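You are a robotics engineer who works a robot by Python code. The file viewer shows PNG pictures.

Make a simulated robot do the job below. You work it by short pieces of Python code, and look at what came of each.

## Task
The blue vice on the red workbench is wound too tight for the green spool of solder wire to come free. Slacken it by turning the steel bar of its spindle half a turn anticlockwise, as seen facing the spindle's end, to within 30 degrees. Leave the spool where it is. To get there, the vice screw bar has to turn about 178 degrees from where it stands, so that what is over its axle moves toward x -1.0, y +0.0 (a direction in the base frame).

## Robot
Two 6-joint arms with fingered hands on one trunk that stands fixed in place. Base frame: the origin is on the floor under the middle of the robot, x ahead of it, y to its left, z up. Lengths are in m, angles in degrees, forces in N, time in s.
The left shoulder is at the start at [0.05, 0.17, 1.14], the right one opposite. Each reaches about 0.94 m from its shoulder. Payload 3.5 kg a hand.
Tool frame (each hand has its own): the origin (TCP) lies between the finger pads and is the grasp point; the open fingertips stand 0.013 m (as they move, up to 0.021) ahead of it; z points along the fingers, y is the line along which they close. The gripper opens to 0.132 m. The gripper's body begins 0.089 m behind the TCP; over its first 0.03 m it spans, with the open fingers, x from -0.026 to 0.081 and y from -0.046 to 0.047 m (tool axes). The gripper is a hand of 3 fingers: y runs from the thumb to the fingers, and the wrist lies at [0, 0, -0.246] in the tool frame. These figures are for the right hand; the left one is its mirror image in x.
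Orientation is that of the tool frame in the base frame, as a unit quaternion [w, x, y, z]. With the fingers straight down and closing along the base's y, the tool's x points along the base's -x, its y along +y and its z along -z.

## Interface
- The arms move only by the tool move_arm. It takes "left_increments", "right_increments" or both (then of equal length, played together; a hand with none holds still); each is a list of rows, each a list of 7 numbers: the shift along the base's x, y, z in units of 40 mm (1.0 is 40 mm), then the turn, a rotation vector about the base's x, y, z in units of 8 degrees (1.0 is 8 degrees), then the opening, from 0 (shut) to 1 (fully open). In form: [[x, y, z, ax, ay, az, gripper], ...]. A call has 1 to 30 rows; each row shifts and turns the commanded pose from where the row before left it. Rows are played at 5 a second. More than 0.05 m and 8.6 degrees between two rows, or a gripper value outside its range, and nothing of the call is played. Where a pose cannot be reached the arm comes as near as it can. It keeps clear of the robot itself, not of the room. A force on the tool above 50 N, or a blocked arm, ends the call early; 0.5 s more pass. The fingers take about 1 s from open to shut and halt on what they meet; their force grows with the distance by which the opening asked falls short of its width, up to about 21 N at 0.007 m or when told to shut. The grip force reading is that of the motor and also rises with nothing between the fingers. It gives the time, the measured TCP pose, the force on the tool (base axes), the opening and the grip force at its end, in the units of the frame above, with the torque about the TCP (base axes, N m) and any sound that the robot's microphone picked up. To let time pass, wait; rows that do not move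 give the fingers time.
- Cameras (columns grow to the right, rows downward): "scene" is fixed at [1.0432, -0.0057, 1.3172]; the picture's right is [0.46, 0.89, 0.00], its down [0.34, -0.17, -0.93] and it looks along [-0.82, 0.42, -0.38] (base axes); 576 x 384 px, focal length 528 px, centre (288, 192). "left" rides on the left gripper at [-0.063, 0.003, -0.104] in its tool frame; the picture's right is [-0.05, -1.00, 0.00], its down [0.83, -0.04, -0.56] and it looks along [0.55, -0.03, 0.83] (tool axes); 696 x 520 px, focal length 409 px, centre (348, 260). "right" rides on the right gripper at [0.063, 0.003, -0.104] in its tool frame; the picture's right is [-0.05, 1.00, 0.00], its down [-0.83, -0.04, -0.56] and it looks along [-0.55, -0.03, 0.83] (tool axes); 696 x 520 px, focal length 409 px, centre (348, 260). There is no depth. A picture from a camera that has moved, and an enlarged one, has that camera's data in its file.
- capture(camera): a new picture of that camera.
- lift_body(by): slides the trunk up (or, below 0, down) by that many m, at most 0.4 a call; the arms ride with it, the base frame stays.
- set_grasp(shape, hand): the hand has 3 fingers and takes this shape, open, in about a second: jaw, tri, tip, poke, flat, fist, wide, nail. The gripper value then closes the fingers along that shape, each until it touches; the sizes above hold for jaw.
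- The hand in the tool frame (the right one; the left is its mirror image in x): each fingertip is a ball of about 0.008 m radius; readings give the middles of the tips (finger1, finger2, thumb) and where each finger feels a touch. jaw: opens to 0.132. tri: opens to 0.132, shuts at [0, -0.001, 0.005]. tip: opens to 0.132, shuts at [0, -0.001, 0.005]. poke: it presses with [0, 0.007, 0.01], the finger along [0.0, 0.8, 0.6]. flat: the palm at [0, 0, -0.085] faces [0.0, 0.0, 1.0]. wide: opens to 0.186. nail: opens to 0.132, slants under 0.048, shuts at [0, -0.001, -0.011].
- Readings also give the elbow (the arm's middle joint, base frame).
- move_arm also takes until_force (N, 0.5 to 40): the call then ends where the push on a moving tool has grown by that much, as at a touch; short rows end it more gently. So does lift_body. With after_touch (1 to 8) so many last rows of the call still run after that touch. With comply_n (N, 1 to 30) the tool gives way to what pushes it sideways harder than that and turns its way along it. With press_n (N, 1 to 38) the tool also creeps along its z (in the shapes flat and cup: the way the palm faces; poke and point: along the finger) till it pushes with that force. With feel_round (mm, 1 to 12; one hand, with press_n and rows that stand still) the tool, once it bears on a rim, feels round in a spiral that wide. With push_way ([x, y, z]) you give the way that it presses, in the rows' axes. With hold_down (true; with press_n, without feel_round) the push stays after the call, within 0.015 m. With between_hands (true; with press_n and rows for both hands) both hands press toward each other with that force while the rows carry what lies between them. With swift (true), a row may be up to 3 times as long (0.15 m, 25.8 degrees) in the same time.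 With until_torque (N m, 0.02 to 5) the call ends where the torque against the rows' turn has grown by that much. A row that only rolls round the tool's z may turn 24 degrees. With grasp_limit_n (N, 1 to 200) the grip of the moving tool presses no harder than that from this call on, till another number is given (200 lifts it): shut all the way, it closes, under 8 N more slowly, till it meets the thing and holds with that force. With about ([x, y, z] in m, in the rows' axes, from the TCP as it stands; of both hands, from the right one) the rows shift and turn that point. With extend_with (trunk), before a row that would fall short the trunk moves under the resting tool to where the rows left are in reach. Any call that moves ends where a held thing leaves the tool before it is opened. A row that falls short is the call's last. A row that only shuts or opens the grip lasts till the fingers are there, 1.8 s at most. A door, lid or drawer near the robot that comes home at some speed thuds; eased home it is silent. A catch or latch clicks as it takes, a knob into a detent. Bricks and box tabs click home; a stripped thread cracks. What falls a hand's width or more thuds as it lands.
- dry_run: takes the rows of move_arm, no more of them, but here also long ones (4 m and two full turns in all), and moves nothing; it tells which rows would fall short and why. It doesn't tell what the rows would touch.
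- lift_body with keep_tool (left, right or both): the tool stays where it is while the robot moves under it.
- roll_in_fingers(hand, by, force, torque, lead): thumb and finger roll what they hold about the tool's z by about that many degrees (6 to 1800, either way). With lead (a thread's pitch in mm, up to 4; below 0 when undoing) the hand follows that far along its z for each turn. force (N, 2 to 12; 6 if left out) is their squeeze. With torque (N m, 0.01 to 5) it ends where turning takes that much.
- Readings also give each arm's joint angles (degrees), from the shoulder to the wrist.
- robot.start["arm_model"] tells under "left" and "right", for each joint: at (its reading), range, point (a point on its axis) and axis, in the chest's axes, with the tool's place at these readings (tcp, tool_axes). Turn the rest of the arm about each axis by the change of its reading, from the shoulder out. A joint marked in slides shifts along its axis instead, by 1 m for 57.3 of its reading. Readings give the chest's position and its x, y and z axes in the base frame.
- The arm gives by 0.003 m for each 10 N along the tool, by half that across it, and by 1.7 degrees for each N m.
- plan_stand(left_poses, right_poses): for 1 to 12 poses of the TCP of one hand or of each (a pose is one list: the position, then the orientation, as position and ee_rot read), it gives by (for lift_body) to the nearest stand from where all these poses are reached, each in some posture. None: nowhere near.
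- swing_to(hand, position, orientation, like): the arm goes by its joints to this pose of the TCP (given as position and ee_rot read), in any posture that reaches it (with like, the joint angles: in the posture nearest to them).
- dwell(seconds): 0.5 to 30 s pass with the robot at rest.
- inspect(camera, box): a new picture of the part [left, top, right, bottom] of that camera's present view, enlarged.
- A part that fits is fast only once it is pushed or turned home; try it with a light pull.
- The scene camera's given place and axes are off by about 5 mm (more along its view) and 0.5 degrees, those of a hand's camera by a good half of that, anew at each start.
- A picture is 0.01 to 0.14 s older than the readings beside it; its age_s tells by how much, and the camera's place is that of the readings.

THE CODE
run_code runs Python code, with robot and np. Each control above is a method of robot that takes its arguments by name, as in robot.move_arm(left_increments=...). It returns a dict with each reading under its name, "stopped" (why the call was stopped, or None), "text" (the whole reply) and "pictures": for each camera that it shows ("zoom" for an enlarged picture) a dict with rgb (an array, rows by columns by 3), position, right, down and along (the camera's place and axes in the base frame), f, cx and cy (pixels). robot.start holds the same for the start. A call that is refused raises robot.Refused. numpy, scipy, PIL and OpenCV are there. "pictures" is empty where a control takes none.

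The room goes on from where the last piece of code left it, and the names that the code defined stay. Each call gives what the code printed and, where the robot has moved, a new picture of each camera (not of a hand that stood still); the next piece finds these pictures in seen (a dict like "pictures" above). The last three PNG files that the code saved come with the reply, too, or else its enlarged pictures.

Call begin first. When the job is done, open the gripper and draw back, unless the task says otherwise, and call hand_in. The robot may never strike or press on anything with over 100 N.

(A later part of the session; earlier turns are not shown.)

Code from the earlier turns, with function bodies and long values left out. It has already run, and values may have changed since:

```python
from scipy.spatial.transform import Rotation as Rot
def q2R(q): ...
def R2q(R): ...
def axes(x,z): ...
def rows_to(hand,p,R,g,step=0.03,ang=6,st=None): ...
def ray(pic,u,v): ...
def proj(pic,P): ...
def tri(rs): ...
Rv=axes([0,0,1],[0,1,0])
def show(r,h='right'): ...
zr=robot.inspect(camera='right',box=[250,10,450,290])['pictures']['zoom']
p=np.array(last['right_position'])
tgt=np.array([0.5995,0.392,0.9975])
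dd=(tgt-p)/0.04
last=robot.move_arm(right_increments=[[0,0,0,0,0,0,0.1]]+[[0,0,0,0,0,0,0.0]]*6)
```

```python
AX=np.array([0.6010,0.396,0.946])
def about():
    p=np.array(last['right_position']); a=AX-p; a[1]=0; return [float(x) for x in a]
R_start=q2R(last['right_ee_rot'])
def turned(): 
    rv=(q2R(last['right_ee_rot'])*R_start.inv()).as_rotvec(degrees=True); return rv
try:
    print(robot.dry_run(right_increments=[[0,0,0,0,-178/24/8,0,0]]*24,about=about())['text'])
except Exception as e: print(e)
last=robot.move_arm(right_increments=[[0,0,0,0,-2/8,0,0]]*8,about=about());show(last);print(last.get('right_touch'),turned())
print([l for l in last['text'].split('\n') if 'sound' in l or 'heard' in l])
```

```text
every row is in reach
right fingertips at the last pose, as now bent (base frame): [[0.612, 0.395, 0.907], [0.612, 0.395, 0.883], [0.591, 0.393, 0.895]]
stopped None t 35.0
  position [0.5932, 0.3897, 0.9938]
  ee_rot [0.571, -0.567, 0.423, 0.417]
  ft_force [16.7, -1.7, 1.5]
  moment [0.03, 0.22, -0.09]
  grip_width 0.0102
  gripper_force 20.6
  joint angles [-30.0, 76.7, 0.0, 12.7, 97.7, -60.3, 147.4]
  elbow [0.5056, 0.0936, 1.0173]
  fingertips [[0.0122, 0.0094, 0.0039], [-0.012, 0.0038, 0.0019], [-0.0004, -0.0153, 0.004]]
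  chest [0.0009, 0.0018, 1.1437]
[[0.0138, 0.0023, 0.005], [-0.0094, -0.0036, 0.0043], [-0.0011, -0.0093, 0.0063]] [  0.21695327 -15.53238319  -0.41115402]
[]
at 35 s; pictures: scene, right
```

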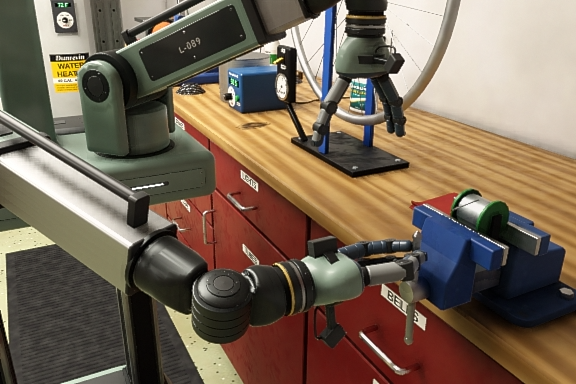

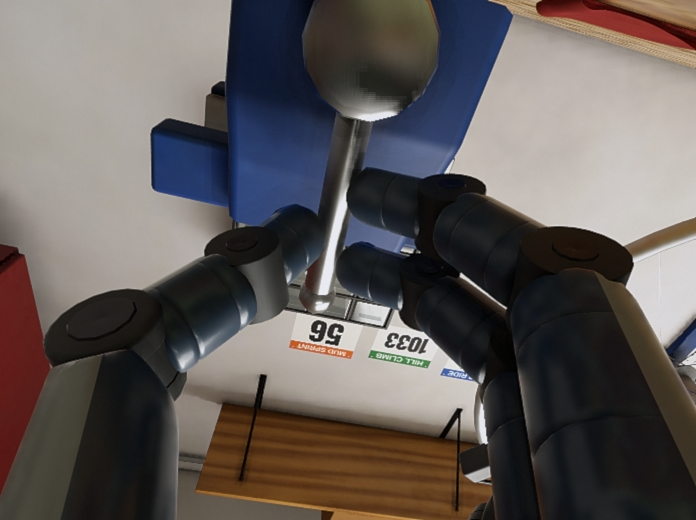

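```python
cmd_ang=16.0
def about_cmd(r=0.0512):
    a=np.radians(cmd_ang+2.0)
    return [float(r*np.sin(a)),0.0,float(-r*np.cos(a))]
def turn(deg,n,dy=0.0,**kw):
    global last,cmd_ang
    last=robot.move_arm(right_increments=[[0,dy/n/0.04,0,0,-deg/n/8,0,0]]*n,about=about_cmd(),**kw)
    cmd_ang+=deg
    rep()
def rep():
    p=np.array(last['right_position']);F=np.array(last['right_ft_force']);M=np.array(last['right_moment'])
    T=M+np.cross(p-AX,F)
    d=p-AX
    print('cmd',cmd_ang,'stopped',last['stopped'],'pos',p,'posang %.1f r %.4f'%(np.degrees(np.arctan2(-d[0],d[2])),np.hypot(d[0],d[2])),'roll',turned().round(1),'F',F,'Ty %.2f'%T[1],'w',last['right_grip_width'],last['right_gripper_force'])
    print('   touch',last.get('right_touch'),'tips',last['right_fingertips'],[ (k,last[k]) for k in last if 'sound' in k or 'heard' in k])
turn(6,4,dy=0.003)
```

```text
cmd 22.0 stopped None pos [0.591  0.3881 0.9922] posang 12.2 r 0.0473 roll [  0.2 -21.   -0.9] F [20.5 -5.4  1.2] Ty 1.25 w 0.0099 20.9
   touch [[0.0136, 0.0028, 0.0054], [-0.0067, -0.0038, 0.0085], [-0.002, -0.0119, 0.0065]] tips [[0.0119, 0.0074, 0.0031], [-0.0124, 0.0005, 0.0], [-0.0007, -0.0166, 0.0055]] []
at 36 s; pictures: scene, right
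```

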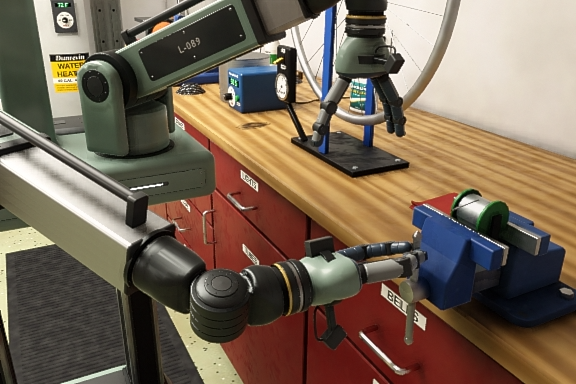

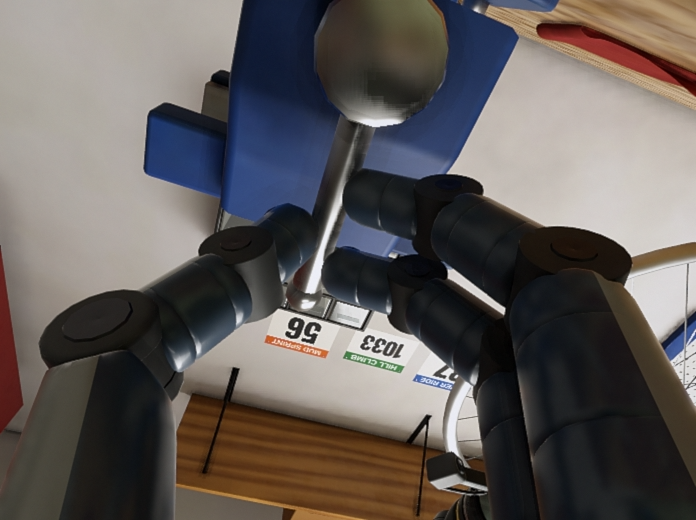

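```python
zs3=robot.inspect(camera='scene',box=[360,220,480,355])['pictures']['zoom']
last=robot.dwell(seconds=1.0);rep();print(last['right_mean force'])
```

```text
cmd 22.0 stopped None pos [0.591  0.3882 0.9922] posang 12.2 r 0.0473 roll [  0.1 -21.   -1. ] F [20.7 -5.5  1.6] Ty 1.26 w 0.0099 21.1
   touch [[0.0129, 0.0032, 0.0054], [-0.0071, -0.0037, 0.0085], [-0.0018, -0.012, 0.0054]] tips [[0.0119, 0.0074, 0.0031], [-0.0124, 0.0005, 0.0], [-0.0007, -0.0166, 0.0055]] []
[20.98, -5.43, 1.04]
at 37 s; pictures: scene, 044_zoom.png
```

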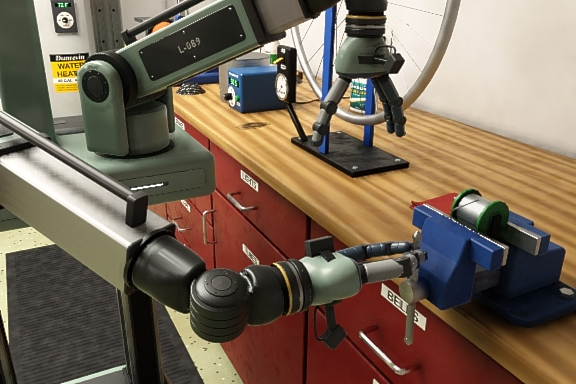

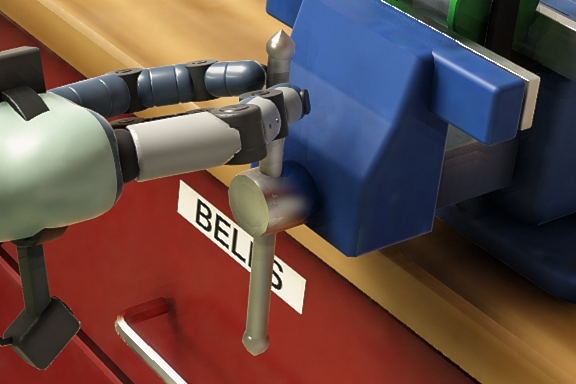

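```python
turn(-21,7,dy=-0.003)
last=robot.move_arm(right_increments=[[0,0,0,0,0,0,0.2]]*5);rep()
last=robot.move_arm(right_increments=[[-0.0006/0.04/2,0,0.012/0.04/2,0,0,0,0.2]]*2+[[0,0,0,0,0,0,0.2]]*4);rep()
```

```text
cmd 1.0 stopped None pos [0.5965 0.3875 0.9958] posang 5.2 r 0.0500 roll [ 0.2 -1.2  0.2] F [ -3.5 -10.    0.1] Ty -0.22 w 0.009 5.3
   touch [[0.0127, 0.0026, 0.0063], [-0.0123, 0.0032, 0.0061], [-0.0004, -0.0052, 0.0064]] tips [[0.0117, 0.0074, 0.0037], [-0.0124, 0.0057, 0.0023], [-0.0003, -0.0124, 0.0029]] []
cmd 1.0 stopped None pos [0.5964 0.3872 0.9981] posang 5.0 r 0.0523 roll [ 0.2 -1.   0.1] F [ 0.1 -0.3  0.5] Ty -0.01 w 0.0264 0.0
   touch None tips [[0.0118, 0.021, 0.0046], [-0.0124, 0.0211, 0.0052], [0.0, -0.022, 0.0035]] []
cmd 1.0 stopped None pos [0.5978 0.3919 1.0092] posang 2.9 r 0.0633 roll [ 0.2 -1.   0.1] F [ 0.4  0.4 -0.5] Ty 0.05 w 0.0264 0.1
   touch None tips [[0.0118, 0.021, 0.0046], [-0.0124, 0.0211, 0.0052], [0.0, -0.022, 0.0035]] []
at 43 s; pictures: scene, right
```

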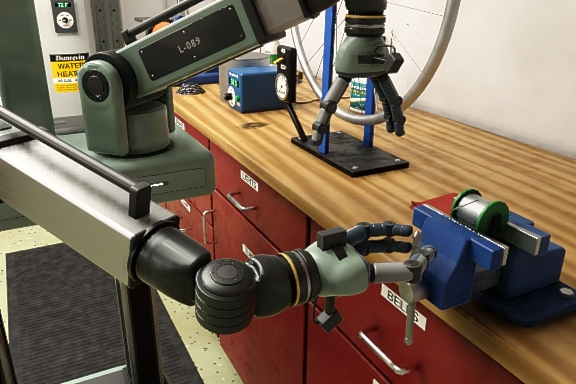

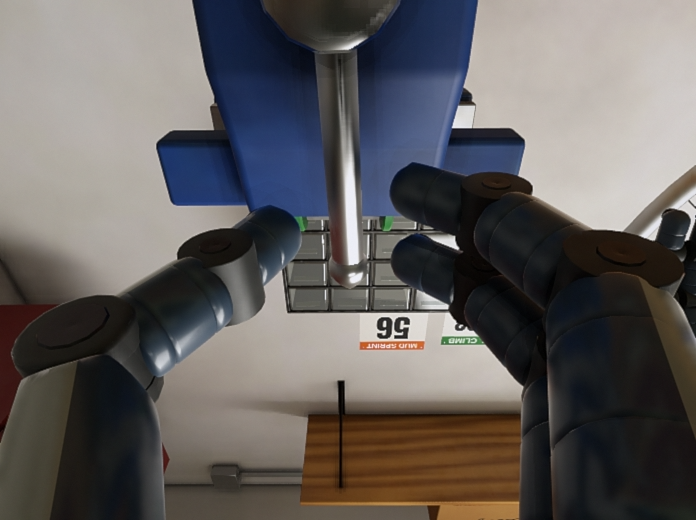

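```python
last=robot.move_arm(right_increments=[[0,0.001/0.04,0,0,0,0,0.2]]+[[0,0,0,0,0,0,0.2]]*2+[[0,0,0,0,0,0,0.1]]+[[0,0,0,0,0,0,0.0]]*6);rep()
for i in range(3):
    last=robot.move_arm(right_increments=[[-0.0025/0.04,0.0007/0.04,-0.0002/0.04,0,-0.5/8,0,0]]*2+[[0]*7]);rep()
zs3=robot.inspect(camera='scene',box=[360,220,480,355])['pictures']['zoom']
```

```text
cmd 1.0 stopped None pos [0.5973 0.3922 1.0092] posang 3.4 r 0.0633 roll [ 0.2 -1.2  0.2] F [-1.2  1.2  1. ] Ty -0.12 w 0.0125 21.0
   touch [[0.0122, 0.005, 0.003], [-0.0111, 0.006, 0.0031], [-0.0005, -0.0048, 0.0033]] tips [[0.0119, 0.0102, 0.0044], [-0.0114, 0.0114, 0.0039], [-0.0003, -0.0108, 0.0018]] []
cmd 1.0 stopped None pos [0.5953 0.3932 1.0084] posang 5.2 r 0.0627 roll [ 0.3 -1.8 -0.3] F [5.9 0.3 1.3] Ty 0.35 w 0.0123 21.8
   touch [[0.0129, 0.0044, 0.0043], [-0.0104, 0.0051, 0.0047], [-0.0006, -0.006, 0.0037]] tips [[0.0119, 0.0102, 0.0044], [-0.0123, 0.0099, 0.0046], [0.0006, -0.0119, 0.0015]] []
cmd 1.0 stopped None pos [0.5943 0.393  1.0076] posang 6.2 r 0.0620 roll [ 0.2 -2.9 -0.2] F [10.5 -1.6  1.8] Ty 0.68 w 0.0121 21.0
   touch [[0.012, 0.0037, 0.0042], [-0.0108, 0.0032, 0.0041], [-0.0002, -0.008, 0.0034]] tips [[0.0116, 0.0081, 0.0028], [-0.0113, 0.009, 0.0033], [0.0, -0.0132, 0.0033]] []
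cmd 1.0 stopped None pos [0.5918 0.3913 1.0077] posang 8.5 r 0.0624 roll [ 0.3 -4.1 -0.8] F [15.5 -4.3  1.7] Ty 0.98 w 0.0113 21.1
   touch [[0.0121, 0.0005, 0.0038], [-0.011, 0.0001, 0.0045], [-0.0006, -0.0097, 0.0056]] tips [[0.0118, 0.005, 0.0019], [-0.0118, 0.0055, 0.0037], [-0.0004, -0.0164, 0.0047]] []
at 49 s; pictures: scene, right, 055_zoom.png
```

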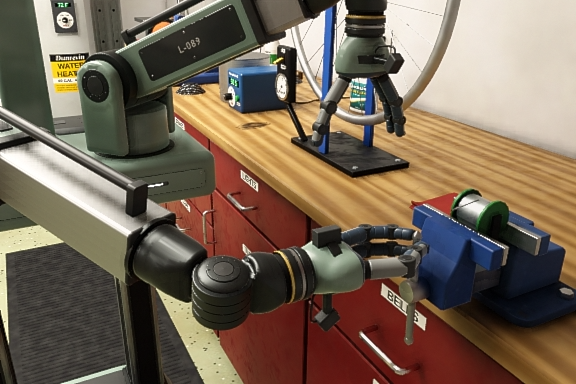

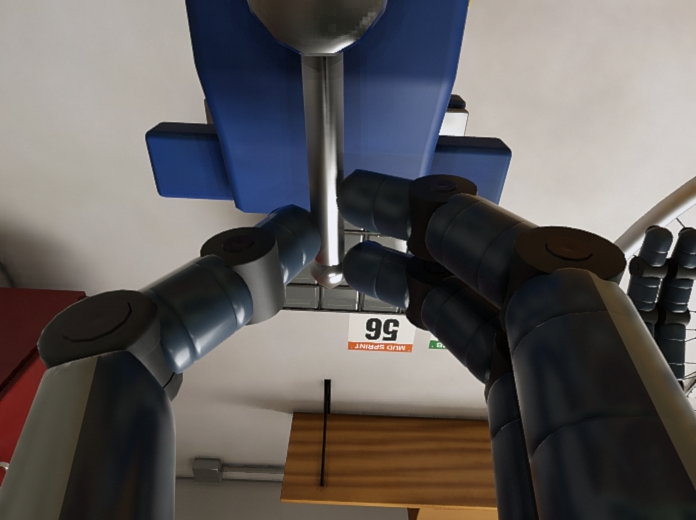

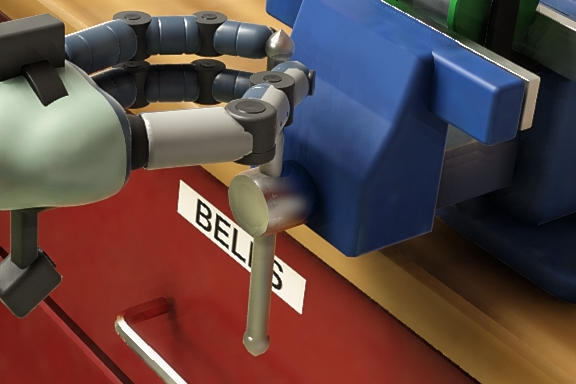

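```python
def barang():
    R=q2R(last['right_ee_rot']);p=np.array(last['right_position'])
    t=np.array(last['right_fingertips']); m=(t[2]+(t[0]+t[1])/2)/2
    d=p+R.apply(m)-AX
    return np.degrees(np.arctan2(-d[0],d[2]))%360, np.hypot(d[0],d[2]), d[1]
print(barang())
for i in range(3):
    last=robot.move_arm(right_increments=[[-0.002/0.04,0.0012/0.04,-0.0002/0.04,0,-0.3/8,0,0]]*2+[[0]*7]);rep();print(barang())
    if last['right_gripper_force']<15 or last['stopped']: break
zs3=robot.inspect(camera='scene',box=[360,220,480,355])['pictures']['zoom']
```

```text
(np.float64(3.307509202379507), np.float64(0.06255403525086585), np.float64(-0.0010445775493359566))
cmd 1.0 stopped None pos [0.589  0.3913 1.0083] posang 10.9 r 0.0634 roll [ 0.5 -4.4 -1.2] F [19.5 -8.   1.8] Ty 1.29 w 0.0119 20.9
   touch [[0.0118, -0.001, 0.0034], [-0.0113, -0.0008, 0.004], [0.0, -0.0111, 0.005]] tips [[0.0122, 0.005, 0.0025], [-0.012, 0.0048, 0.0021], [0.0, -0.0168, 0.004]] []
(np.float64(5.456604745901346), np.float64(0.06317346127292019), np.float64(-0.0016883546039426767))
cmd 1.0 stopped None pos [0.5891 0.3918 1.0078] posang 10.9 r 0.0629 roll [ 0.4 -4.8 -1.2] F [ 22.8 -11.7   1.9] Ty 1.44 w 0.0126 21.4
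   touch [[0.0131, -0.0012, 0.003], [-0.0109, -0.0035, 0.0033], [0.0007, -0.0131, 0.0051]] tips [[0.0113, 0.0041, 0.0012], [-0.0124, 0.0028, 0.0023], [0.0007, -0.0178, 0.0039]] []
(np.float64(4.296949779040481), np.float64(0.06270311509872975), np.float64(-0.0015409094794619493))
cmd 1.0 stopped None pos [0.5842 0.4029 1.0067] posang 15.5 r 0.0630 roll [ 0.6 -5.5 -0.5] F [26.1  4.7  4.4] Ty 1.66 w 0.011 20.6
   touch [None, [-0.0127, -0.009, -0.0034], [-0.0005, -0.0171, -0.0045]] tips [[0.0116, -0.0002, -0.0008], [-0.0117, -0.002, -0.0008], [0.0005, -0.0208, 0.0048]] []
(np.float64(5.4348543129512565), np.float64(0.06212043864401768), np.float64(0.008766703070743898))
at 52 s; pictures: scene, right, left, 060_zoom.png
```

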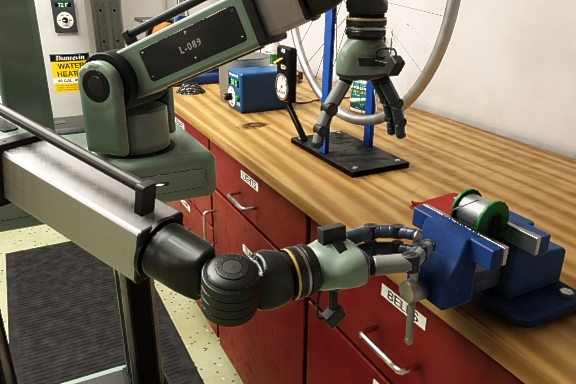

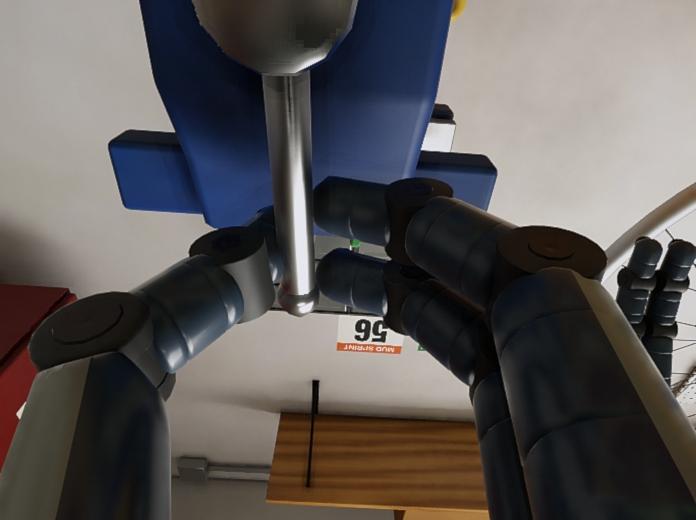

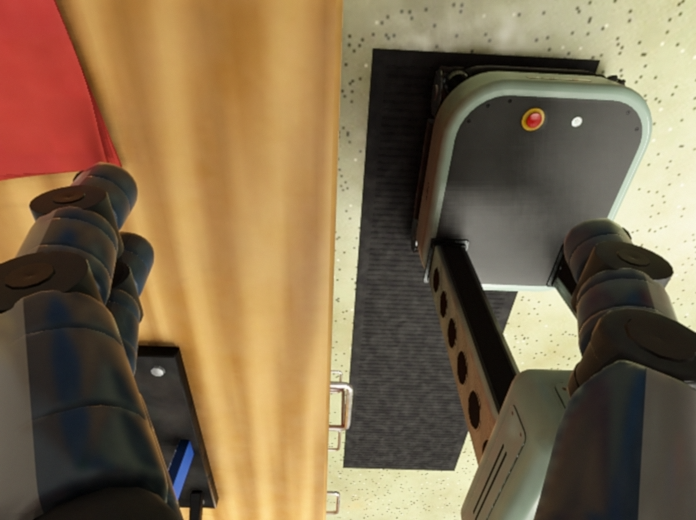

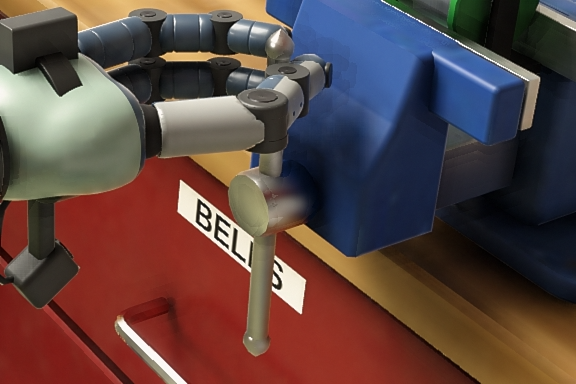

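```python
for i in range(4):
    last=robot.move_arm(right_increments=[[-0.002/0.04,0.0/0.04,-0.0002/0.04,0,-0.3/8,0,0]]*2+[[0]*7]);rep();print(barang())
    if last['stopped'] or last['right_ft_force'][0]>35 or barang()[0]>12: break
zs3=robot.inspect(camera='scene',box=[360,220,480,355])['pictures']['zoom']
```

```text
cmd 1.0 stopped None pos [0.5811 0.4032 1.0063] posang 18.3 r 0.0635 roll [ 0.2 -6.1 -0.4] F [26.8  5.   5.1] Ty 1.66 w 0.0105 20.7
   touch [None, [-0.0121, -0.0087, -0.0037], [-0.0001, -0.0175, -0.0042]] tips [[0.0124, -0.0025, -0.0011], [-0.0117, -0.002, -0.0008], [0.0005, -0.0208, 0.0048]] []
(np.float64(7.791889750308407), np.float64(0.06199950750933799), np.float64(0.009022208841669266))
cmd 1.0 stopped None pos [0.5747 0.403  1.0056] posang 23.8 r 0.0651 roll [ 0.4 -6.6 -0.4] F [24.4  3.8  1.5] Ty 1.55 w 0.0106 21.1
   touch [None, [-0.0118, -0.0071, -0.0039], [-0.0001, -0.0182, -0.0035]] tips [[0.0124, -0.0025, -0.0011], [-0.0124, -0.0023, 0.0003], [0.0005, -0.0208, 0.0048]] []
(np.float64(13.603378388541831), np.float64(0.06277145567200154), np.float64(0.00909504448881604))
at 54 s; pictures: scene, right, 064_zoom.png
```

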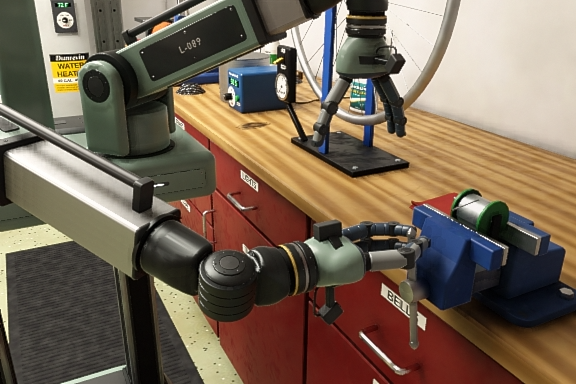

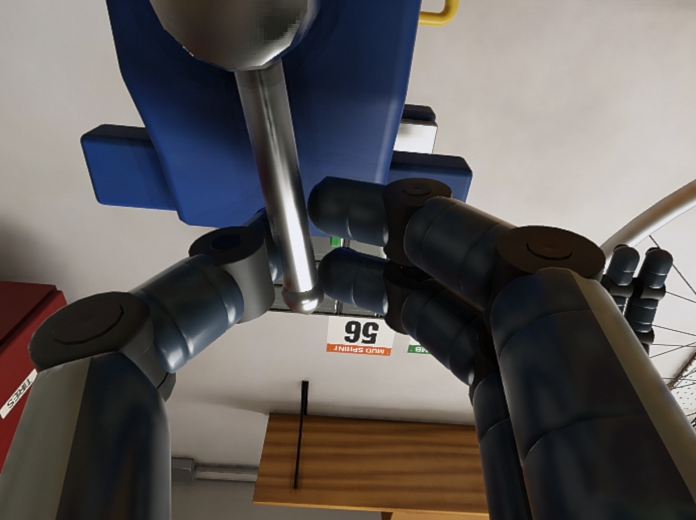

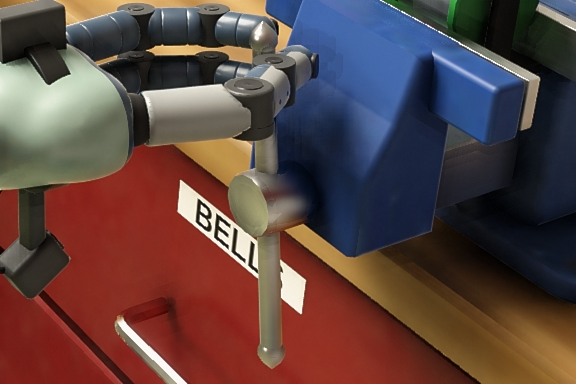

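```python
Pc=np.array([0.5628,0.404,1.006])
def arc(deg,n,dr=0,dy=0,droll=0,dt=0):
    global Pc,last
    rows=[];P=Pc.copy()
    a=np.radians(barang()[0])
    for i in range(n):
        a+=np.radians(deg/n)
        Q=AX+Rot.from_rotvec([0,-deg/n,0],degrees=True).apply(P-AX)
        Q=Q+np.array([-np.sin(a),0,np.cos(a)])*dr/n+np.array([0,dy/n,0])+np.array([-np.cos(a),0,-np.sin(a)])*dt/n
        rows.append([float(x) for x in (Q-P)/0.04]+[0,float(-(deg+droll)/n/8),0,0]);P=Q
    last=robot.move_arm(right_increments=rows+[[0]*7]);Pc=P
    return st()
def st():
    a,r_,y_=barang();F=np.array(last['right_ft_force']);ar=np.radians(a)
    Fr=F@[-np.sin(ar),0,np.cos(ar)];Ft=F@[-np.cos(ar),0,-np.sin(ar)]
    X=q2R(last['right_ee_rot']).apply([-1,0,0]);ha=np.degrees(np.arctan2(-X[0],X[2]))%360
    p=np.array(last['right_position']);T=np.array(last['right_moment'])+np.cross(p-AX,F)
    print('bar %.1f hand %.1f r %.4f y %.4f Fr %.1f Ft %.1f Fy %.1f Ty %.2f w %.4f gf %.1f'%(a,ha,r_,p[1],Fr,Ft,F[1],T[1],last['right_grip_width'],last['right_gripper_force']),last['stopped'],last.get('right_touch'))
    return dict(a=a,ha=ha,r=r_,y=p[1],Fr=Fr,Ft=Ft,Fy=F[1])
s=st()
s=arc(15,6,droll=4,dy=-0.001)
if not last['stopped'] and abs(s['Fr'])<15 and abs(s['Ft'])<35:
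    s=arc(15,6,dr=float(np.clip(s['Fr']*0.0003,-0.003,0.003)))
```

```text
bar 13.6 hand 8.2 r 0.0628 y 0.4030 Fr -4.3 Ft -24.1 Fy 3.8 Ty 1.55 w 0.0106 gf 21.1 None [None, [-0.0118, -0.0071, -0.0039], [-0.0001, -0.0182, -0.0035]]
bar 39.7 hand 27.8 r 0.0655 y 0.4046 Fr -3.9 Ft -12.2 Fy 10.3 Ty 0.77 w 0.0088 gf 20.8 None [[0.0104, -0.0046, -0.0053], [-0.011, -0.0016, -0.0049], [0.0005, -0.0107, -0.0077]]
bar 57.3 hand 42.3 r 0.0663 y 0.4057 Fr -1.8 Ft -8.4 Fy 8.8 Ty 0.50 w 0.0060 gf 20.9 None [[0.0091, -0.0059, -0.0041], [-0.0096, 0.0005, -0.005], [0.002, -0.0091, -0.0069]]
at 57 s; pictures: scene, right
```

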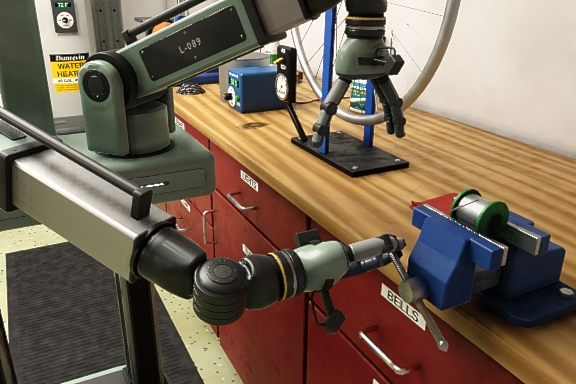

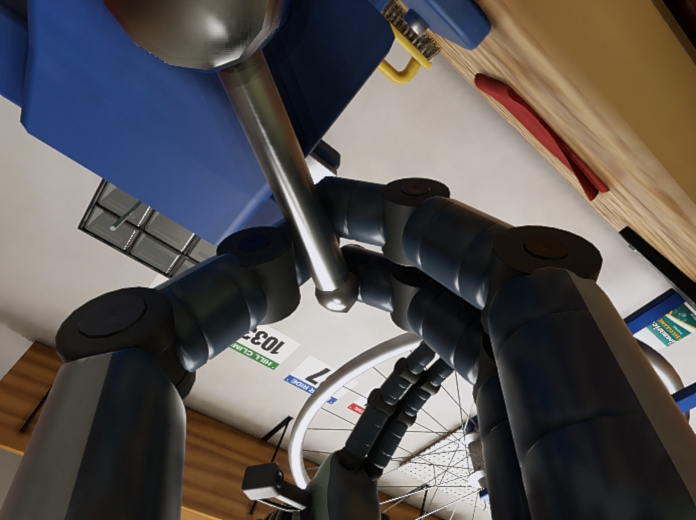

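```python
s=arc(0,4,droll=11,dt=-0.007,dr=-0.004,dy=-0.002)
last=robot.move_arm(right_increments=[[0,0,0,0,0,0,0.22]]*5);st()
last=robot.move_arm(right_increments=[[0,-0.0095/0.04/2,0,0,0,0,0.22]]*2+[[0,0,0,0,0,0,0.22]]*4);Pc[1]-=0.0095;st()
print(Pc,last['right_position'])
def meas_bar(pic,pts):
    out=[]
    for (u_,v_) in pts:
        o,d=ray(pic,u_,v_);P=o+d*(0.396-o[1])/d[1];e=P-AX
        out.append((round(float(np.degrees(np.arctan2(-e[0],e[2]))%360),1),round(float(np.hypot(e[0],e[2])),4)))
    return out
```

```text
bar 56.4 hand 53.6 r 0.0643 y 0.4061 Fr 2.3 Ft 1.0 Fy 11.8 Ty -0.06 w 0.0002 gf 20.8 None [[0.0094, -0.0019, -0.0031], [-0.0097, 0.0005, -0.004], [0.0005, -0.006, -0.0035]]
bar 56.5 hand 53.6 r 0.0680 y 0.4080 Fr -0.2 Ft 0.7 Fy -0.2 Ty -0.06 w 0.0290 gf 0.0 None None
bar 56.7 hand 53.6 r 0.0667 y 0.3917 Fr -0.2 Ft 0.3 Fy -0.1 Ty -0.01 w 0.0290 gf 0.1 None None
[0.54602307 0.3915     0.98191211] [0.5451, 0.3917, 0.9823]
at 63 s; pictures: scene, right
```

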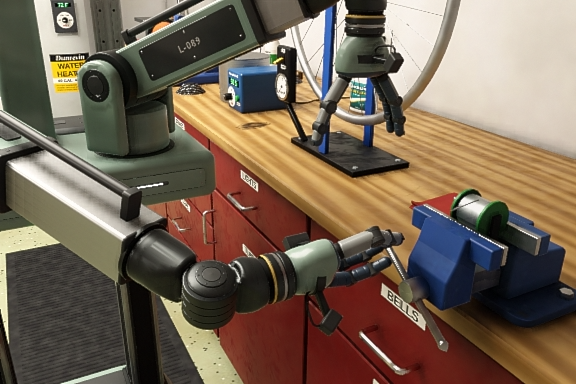

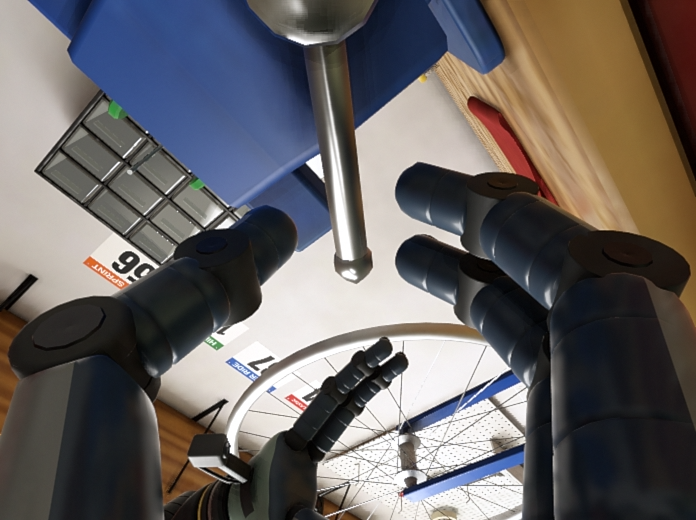

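```python
m=meas_bar(seen['right'],[(353,264),(325,50)]);print(m)
a=np.radians(m[0][0]);u=np.array([-np.sin(a),0,np.cos(a)])
tg=AX+0.056*u;tg[1]=0.392
rows=rows_to('right',tg,axes(-u,[0,1,0]),0.22,step=0.006)
last=robot.move_arm(right_increments=rows+[[0,0,0,0,0,0,0.22]]*2);Pc=Pc+np.sum(np.array(rows)[:,:3],0)*0.04;st();print(Pc,last['right_position'])
last=robot.move_arm(right_increments=[[0,0,0,0,0,0,0.1]]+[[0]*7]*6);s=st()
for i in range(3):
    if last['stopped'] or abs(s['Fr'])>15 or abs(s['Ft'])>25 or last['right_gripper_force']<15: break
    s=arc(20,7,dr=float(np.clip(s['Fr']*0.0003,-0.003,0.003)))
```

```text
[(56.9, 0.0777), (55.8, 0.015)]
bar 56.4 hand 56.7 r 0.0552 y 0.3914 Fr 0.9 Ft -0.3 Fy 0.0 Ty 0.02 w 0.0290 gf 0.0 None None
[0.55501082 0.3918     0.97619382] [0.5548, 0.3914, 0.9762]
bar 57.4 hand 56.7 r 0.0555 y 0.3914 Fr -0.7 Ft 0.6 Fy 0.4 Ty -0.01 w 0.0122 gf 21.0 None [[0.0107, 0.0056, 0.0046], [-0.0126, 0.0058, 0.0036], [-0.0005, -0.0039, 0.0044]]
bar 74.2 hand 76.8 r 0.0552 y 0.3890 Fr -0.0 Ft -5.8 Fy -3.0 Ty 0.31 w 0.0106 gf 20.9 None [[0.0117, 0.0052, 0.0051], [-0.0108, 0.0029, 0.0053], [-0.0004, -0.0064, 0.0049]]
bar 93.2 hand 96.8 r 0.0553 y 0.3903 Fr 1.3 Ft -3.2 Fy -3.9 Ty 0.19 w 0.0107 gf 21.2 None [[0.0115, 0.0053, 0.0049], [-0.0108, 0.0041, 0.0049], [-0.0006, -0.0053, 0.004]]
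bar 113.9 hand 116.9 r 0.0547 y 0.3893 Fr 0.3 Ft -2.1 Fy -5.1 Ty 0.13 w 0.0109 gf 21.2 None [[0.012, 0.0051, 0.0051], [-0.0108, 0.0042, 0.0051], [-0.0004, -0.0052, 0.0041]]
at 72 s; pictures: scene, right
```

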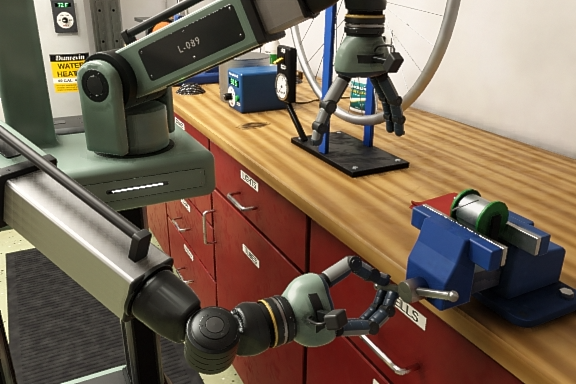

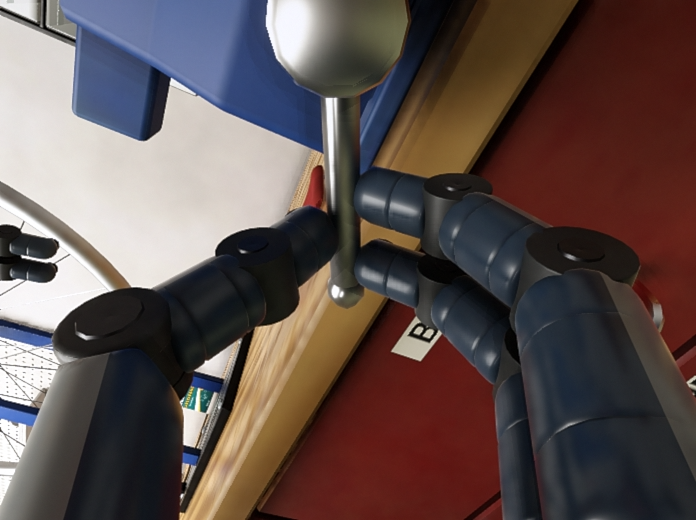

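```python
for i in range(3):
    if last['stopped'] or abs(s['Fr'])>15 or abs(s['Ft'])>25 or last['right_gripper_force']<15: break
    rem=180-s['a']
    s=arc(rem/(3-i),8,dr=float(np.clip(s['Fr']*0.0003,-0.003,0.003)),dy=float(np.clip(s['Fy']*0.0003,-0.002,0.002)))
print(last['text'])
```

```text
bar 137.5 hand 138.9 r 0.0548 y 0.3882 Fr -0.9 Ft -1.9 Fy -2.3 Ty 0.08 w 0.0109 gf 21.0 None [[0.0127, 0.0052, 0.0045], [-0.0114, 0.0041, 0.0047], [-0.0003, -0.0047, 0.004]]
bar 160.3 hand 160.0 r 0.0530 y 0.3883 Fr -1.0 Ft -3.2 Fy -2.1 Ty 0.16 w 0.0125 gf 20.8 None [[0.0112, 0.0053, 0.0066], [-0.012, 0.0061, 0.0065], [0.0002, -0.0035, 0.0018]]
bar 179.4 hand 179.8 r 0.0544 y 0.3869 Fr 0.1 Ft -2.1 Fy -2.2 Ty 0.09 w 0.0125 gf 21.2 None [[0.0102, 0.0052, 0.0053], [-0.0119, 0.0057, 0.0049], [0.0001, -0.0035, 0.0034]]
t: 78.4
left_position: [0.3673, 0.4608, 1.0863]
left_ee_rot: [-0.001, 0.0, 1.0, 0.0]
left_ft_force: [0.1, -0.4, -0.2]
left_moment: [0.0, -0.02, 0.0]
left_grip_width: 0.1317
left_gripper_force: 0.1
left_shape: jaw
left_fingertips: [[-0.0122, 0.0737, 0.005], [0.0115, 0.0734, 0.0043], [0.0006, -0.0748, 0.0039]]
left_joint angles: [42.4, 113.8, 0.0, 2.9, 0.0, -113.9, 47.6]
left_elbow: [0.3002, 0.4003, 1.2915]
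right_position: [0.5999, 0.3869, 0.8914]
right_ee_rot: [0.503, -0.499, -0.5, -0.498]
right_ft_force: [-2.1, -2.2, -0.1]
right_moment: [0.02, -0.02, -0.04]
right_grip_width: 0.0125
right_gripper_force: 21.2
right_shape: jaw
right_fingertips: [[0.0114, 0.0107, 0.0042], [-0.0112, 0.011, 0.0035], [0.0003, -0.0098, 0.0003]]
right_touch: [[0.0102, 0.0052, 0.0053], [-0.0119, 0.0057, 0.0049], [0.0001, -0.0035, 0.0034]]
right_joint angles: [-29.4, 68.3, 0.0, 14.9, 101.9, -63.1, -24.3]
right_elbow: [0.5176, 0.094, 0.9216]
right joints allow a turn about the tool's z of: [190.0, -140.0]
trunk travel left (down, up): [-0.625, 0.085]
chest position: [-0.0008, -0.0, 1.1442]
chest axes: [[1.0, 0.0, 0.0002], [0.0, 1.0, -0.0005], [-0.0002, 0.0005, 1.0]]
at 78 s; pictures: scene, right
```

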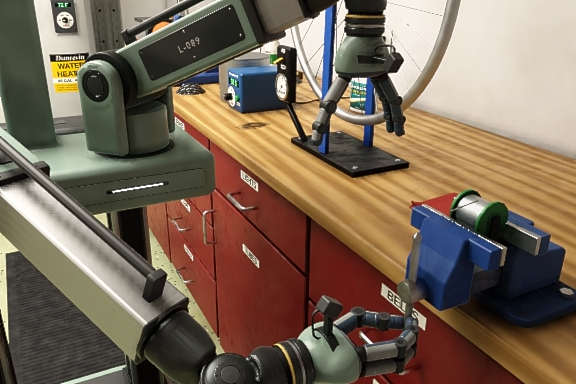

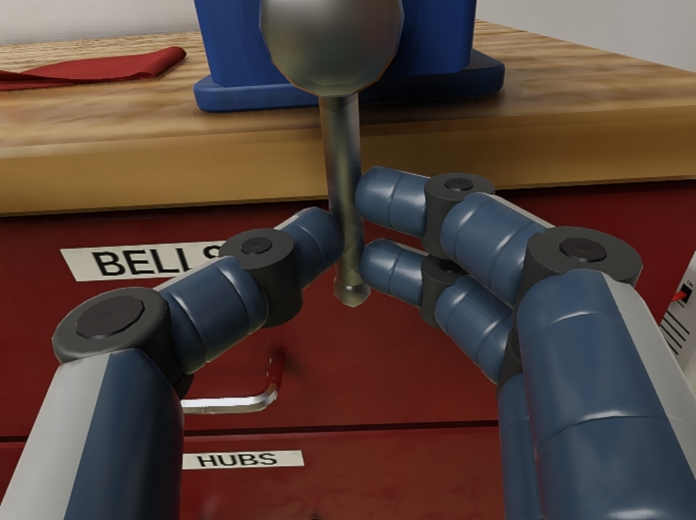

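```python
last=robot.move_arm(right_increments=[[0,0,0,0,0,0,0.15]]+[[0,0,0,0,0,0,0.35]]*5);show(last)
last=robot.move_arm(right_increments=[[0,-0.5,0,0,0,0,0.35]]*6);show(last)
rows=rows_to('right',[0.6,0.18,1.03],Rv,1.0)
last=robot.move_arm(right_increments=rows);show(last)
last=robot.dwell(seconds=2)
zr_e=robot.inspect(camera='right',box=[250,10,450,290])['pictures']['zoom']
zs_e=robot.inspect(camera='scene',box=[370,170,576,360])['pictures']['zoom']
```

```text
stopped None t 80.8
  position [0.6008, 0.3872, 0.8922]
  ee_rot [0.503, -0.501, -0.498, -0.499]
  ft_force [-0.8, -0.6, -0.7]
  moment [0.0, 0.02, 0.01]
  grip_width 0.0455
  gripper_force 0.1
  joint angles [-29.4, 68.3, 0.0, 15.0, 101.9, -63.1, -24.3]
  elbow [0.5209, 0.0973, 0.9251]
  fingertips [[0.0118, 0.0311, 0.006], [-0.0116, 0.0308, 0.0047], [-0.0005, -0.0318, 0.0037]]
  chest [-0.0006, 0.0002, 1.1442]
stopped None t 82.5
  position [0.5999, 0.2676, 0.8933]
  ee_rot [0.503, -0.5, -0.498, -0.499]
  ft_force [0.6, 0.0, 0.1]
  moment [-0.02, 0.0, 0.01]
  grip_width 0.0455
  gripper_force 0.1
  joint angles [-19.0, 66.6, 0.0, 12.3, 98.0, -72.7, -24.3]
  elbow [0.5127, -0.0108, 0.9283]
  fingertips [[0.0118, 0.0311, 0.006], [-0.0116, 0.0308, 0.0047], [-0.0005, -0.0318, 0.0037]]
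  chest [-0.0006, 0.0001, 1.1442]
stopped None t 85.0
  position [0.6002, 0.1815, 1.0288]
  ee_rot [-0.5, 0.5, 0.501, 0.499]
  ft_force [0.3, -0.3, -0.4]
  moment [0.0, -0.01, -0.03]
  grip_width 0.131
  gripper_force 0.1
  joint angles [-10.7, 78.5, 0.0, 8.7, 92.0, -79.6, -11.8]
  elbow [0.5035, -0.0863, 1.0456]
  fingertips [[0.0116, 0.0728, 0.0046], [-0.0112, 0.0736, 0.0049], [0.0008, -0.0751, 0.0033]]
  chest [-0.0006, -0.0, 1.1442]
at 87 s; pictures: scene, right, 087_zoom.png, 088_zoom.png
```

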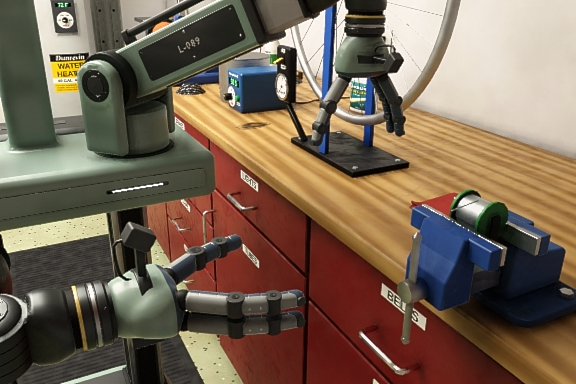

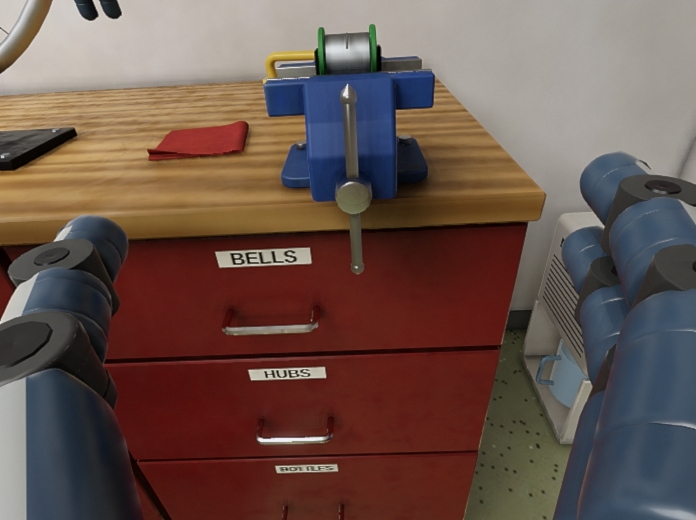

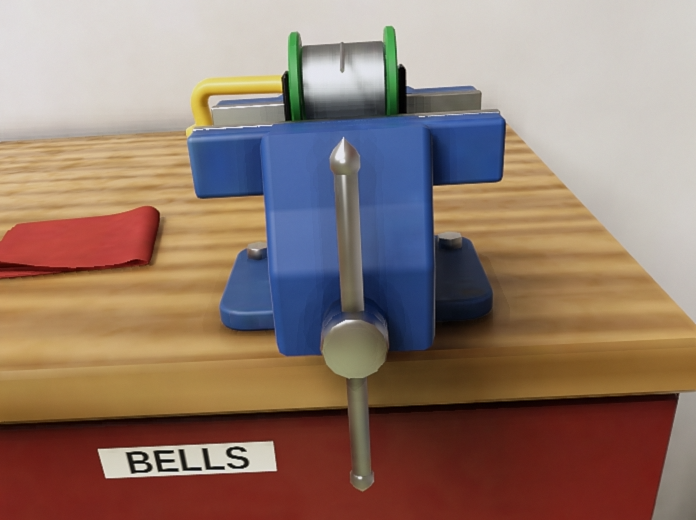

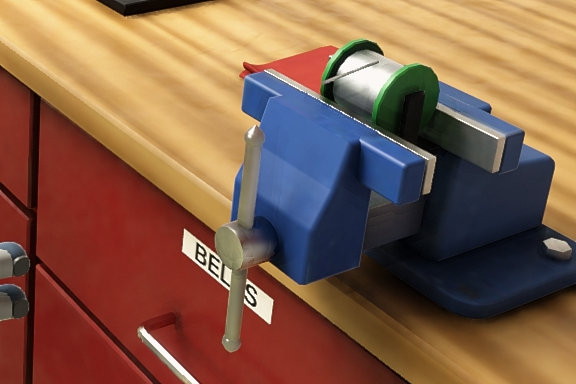

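```python
def ang(pic,a,b,y):
    P=[]
    for uv in (a,b):
        o,d=ray(pic,*uv);P.append(o+d*(y-o[1])/d[1])
    e=P[0]-P[1];return np.degrees(np.arctan2(-e[0],e[2]))%360
a0=ang(zr,(342,157),(369,476),0.396);a1=ang(zr_e,(362,480),(345,157),0.393)
print(a0,a1,a1-a0)
```

```text
1.802961968533057 180.39508875521508 178.59212678668203
at 87 s; pictures: none, as the robot has not moved
```

Request:
hand_in()

```text
Handed in.
```

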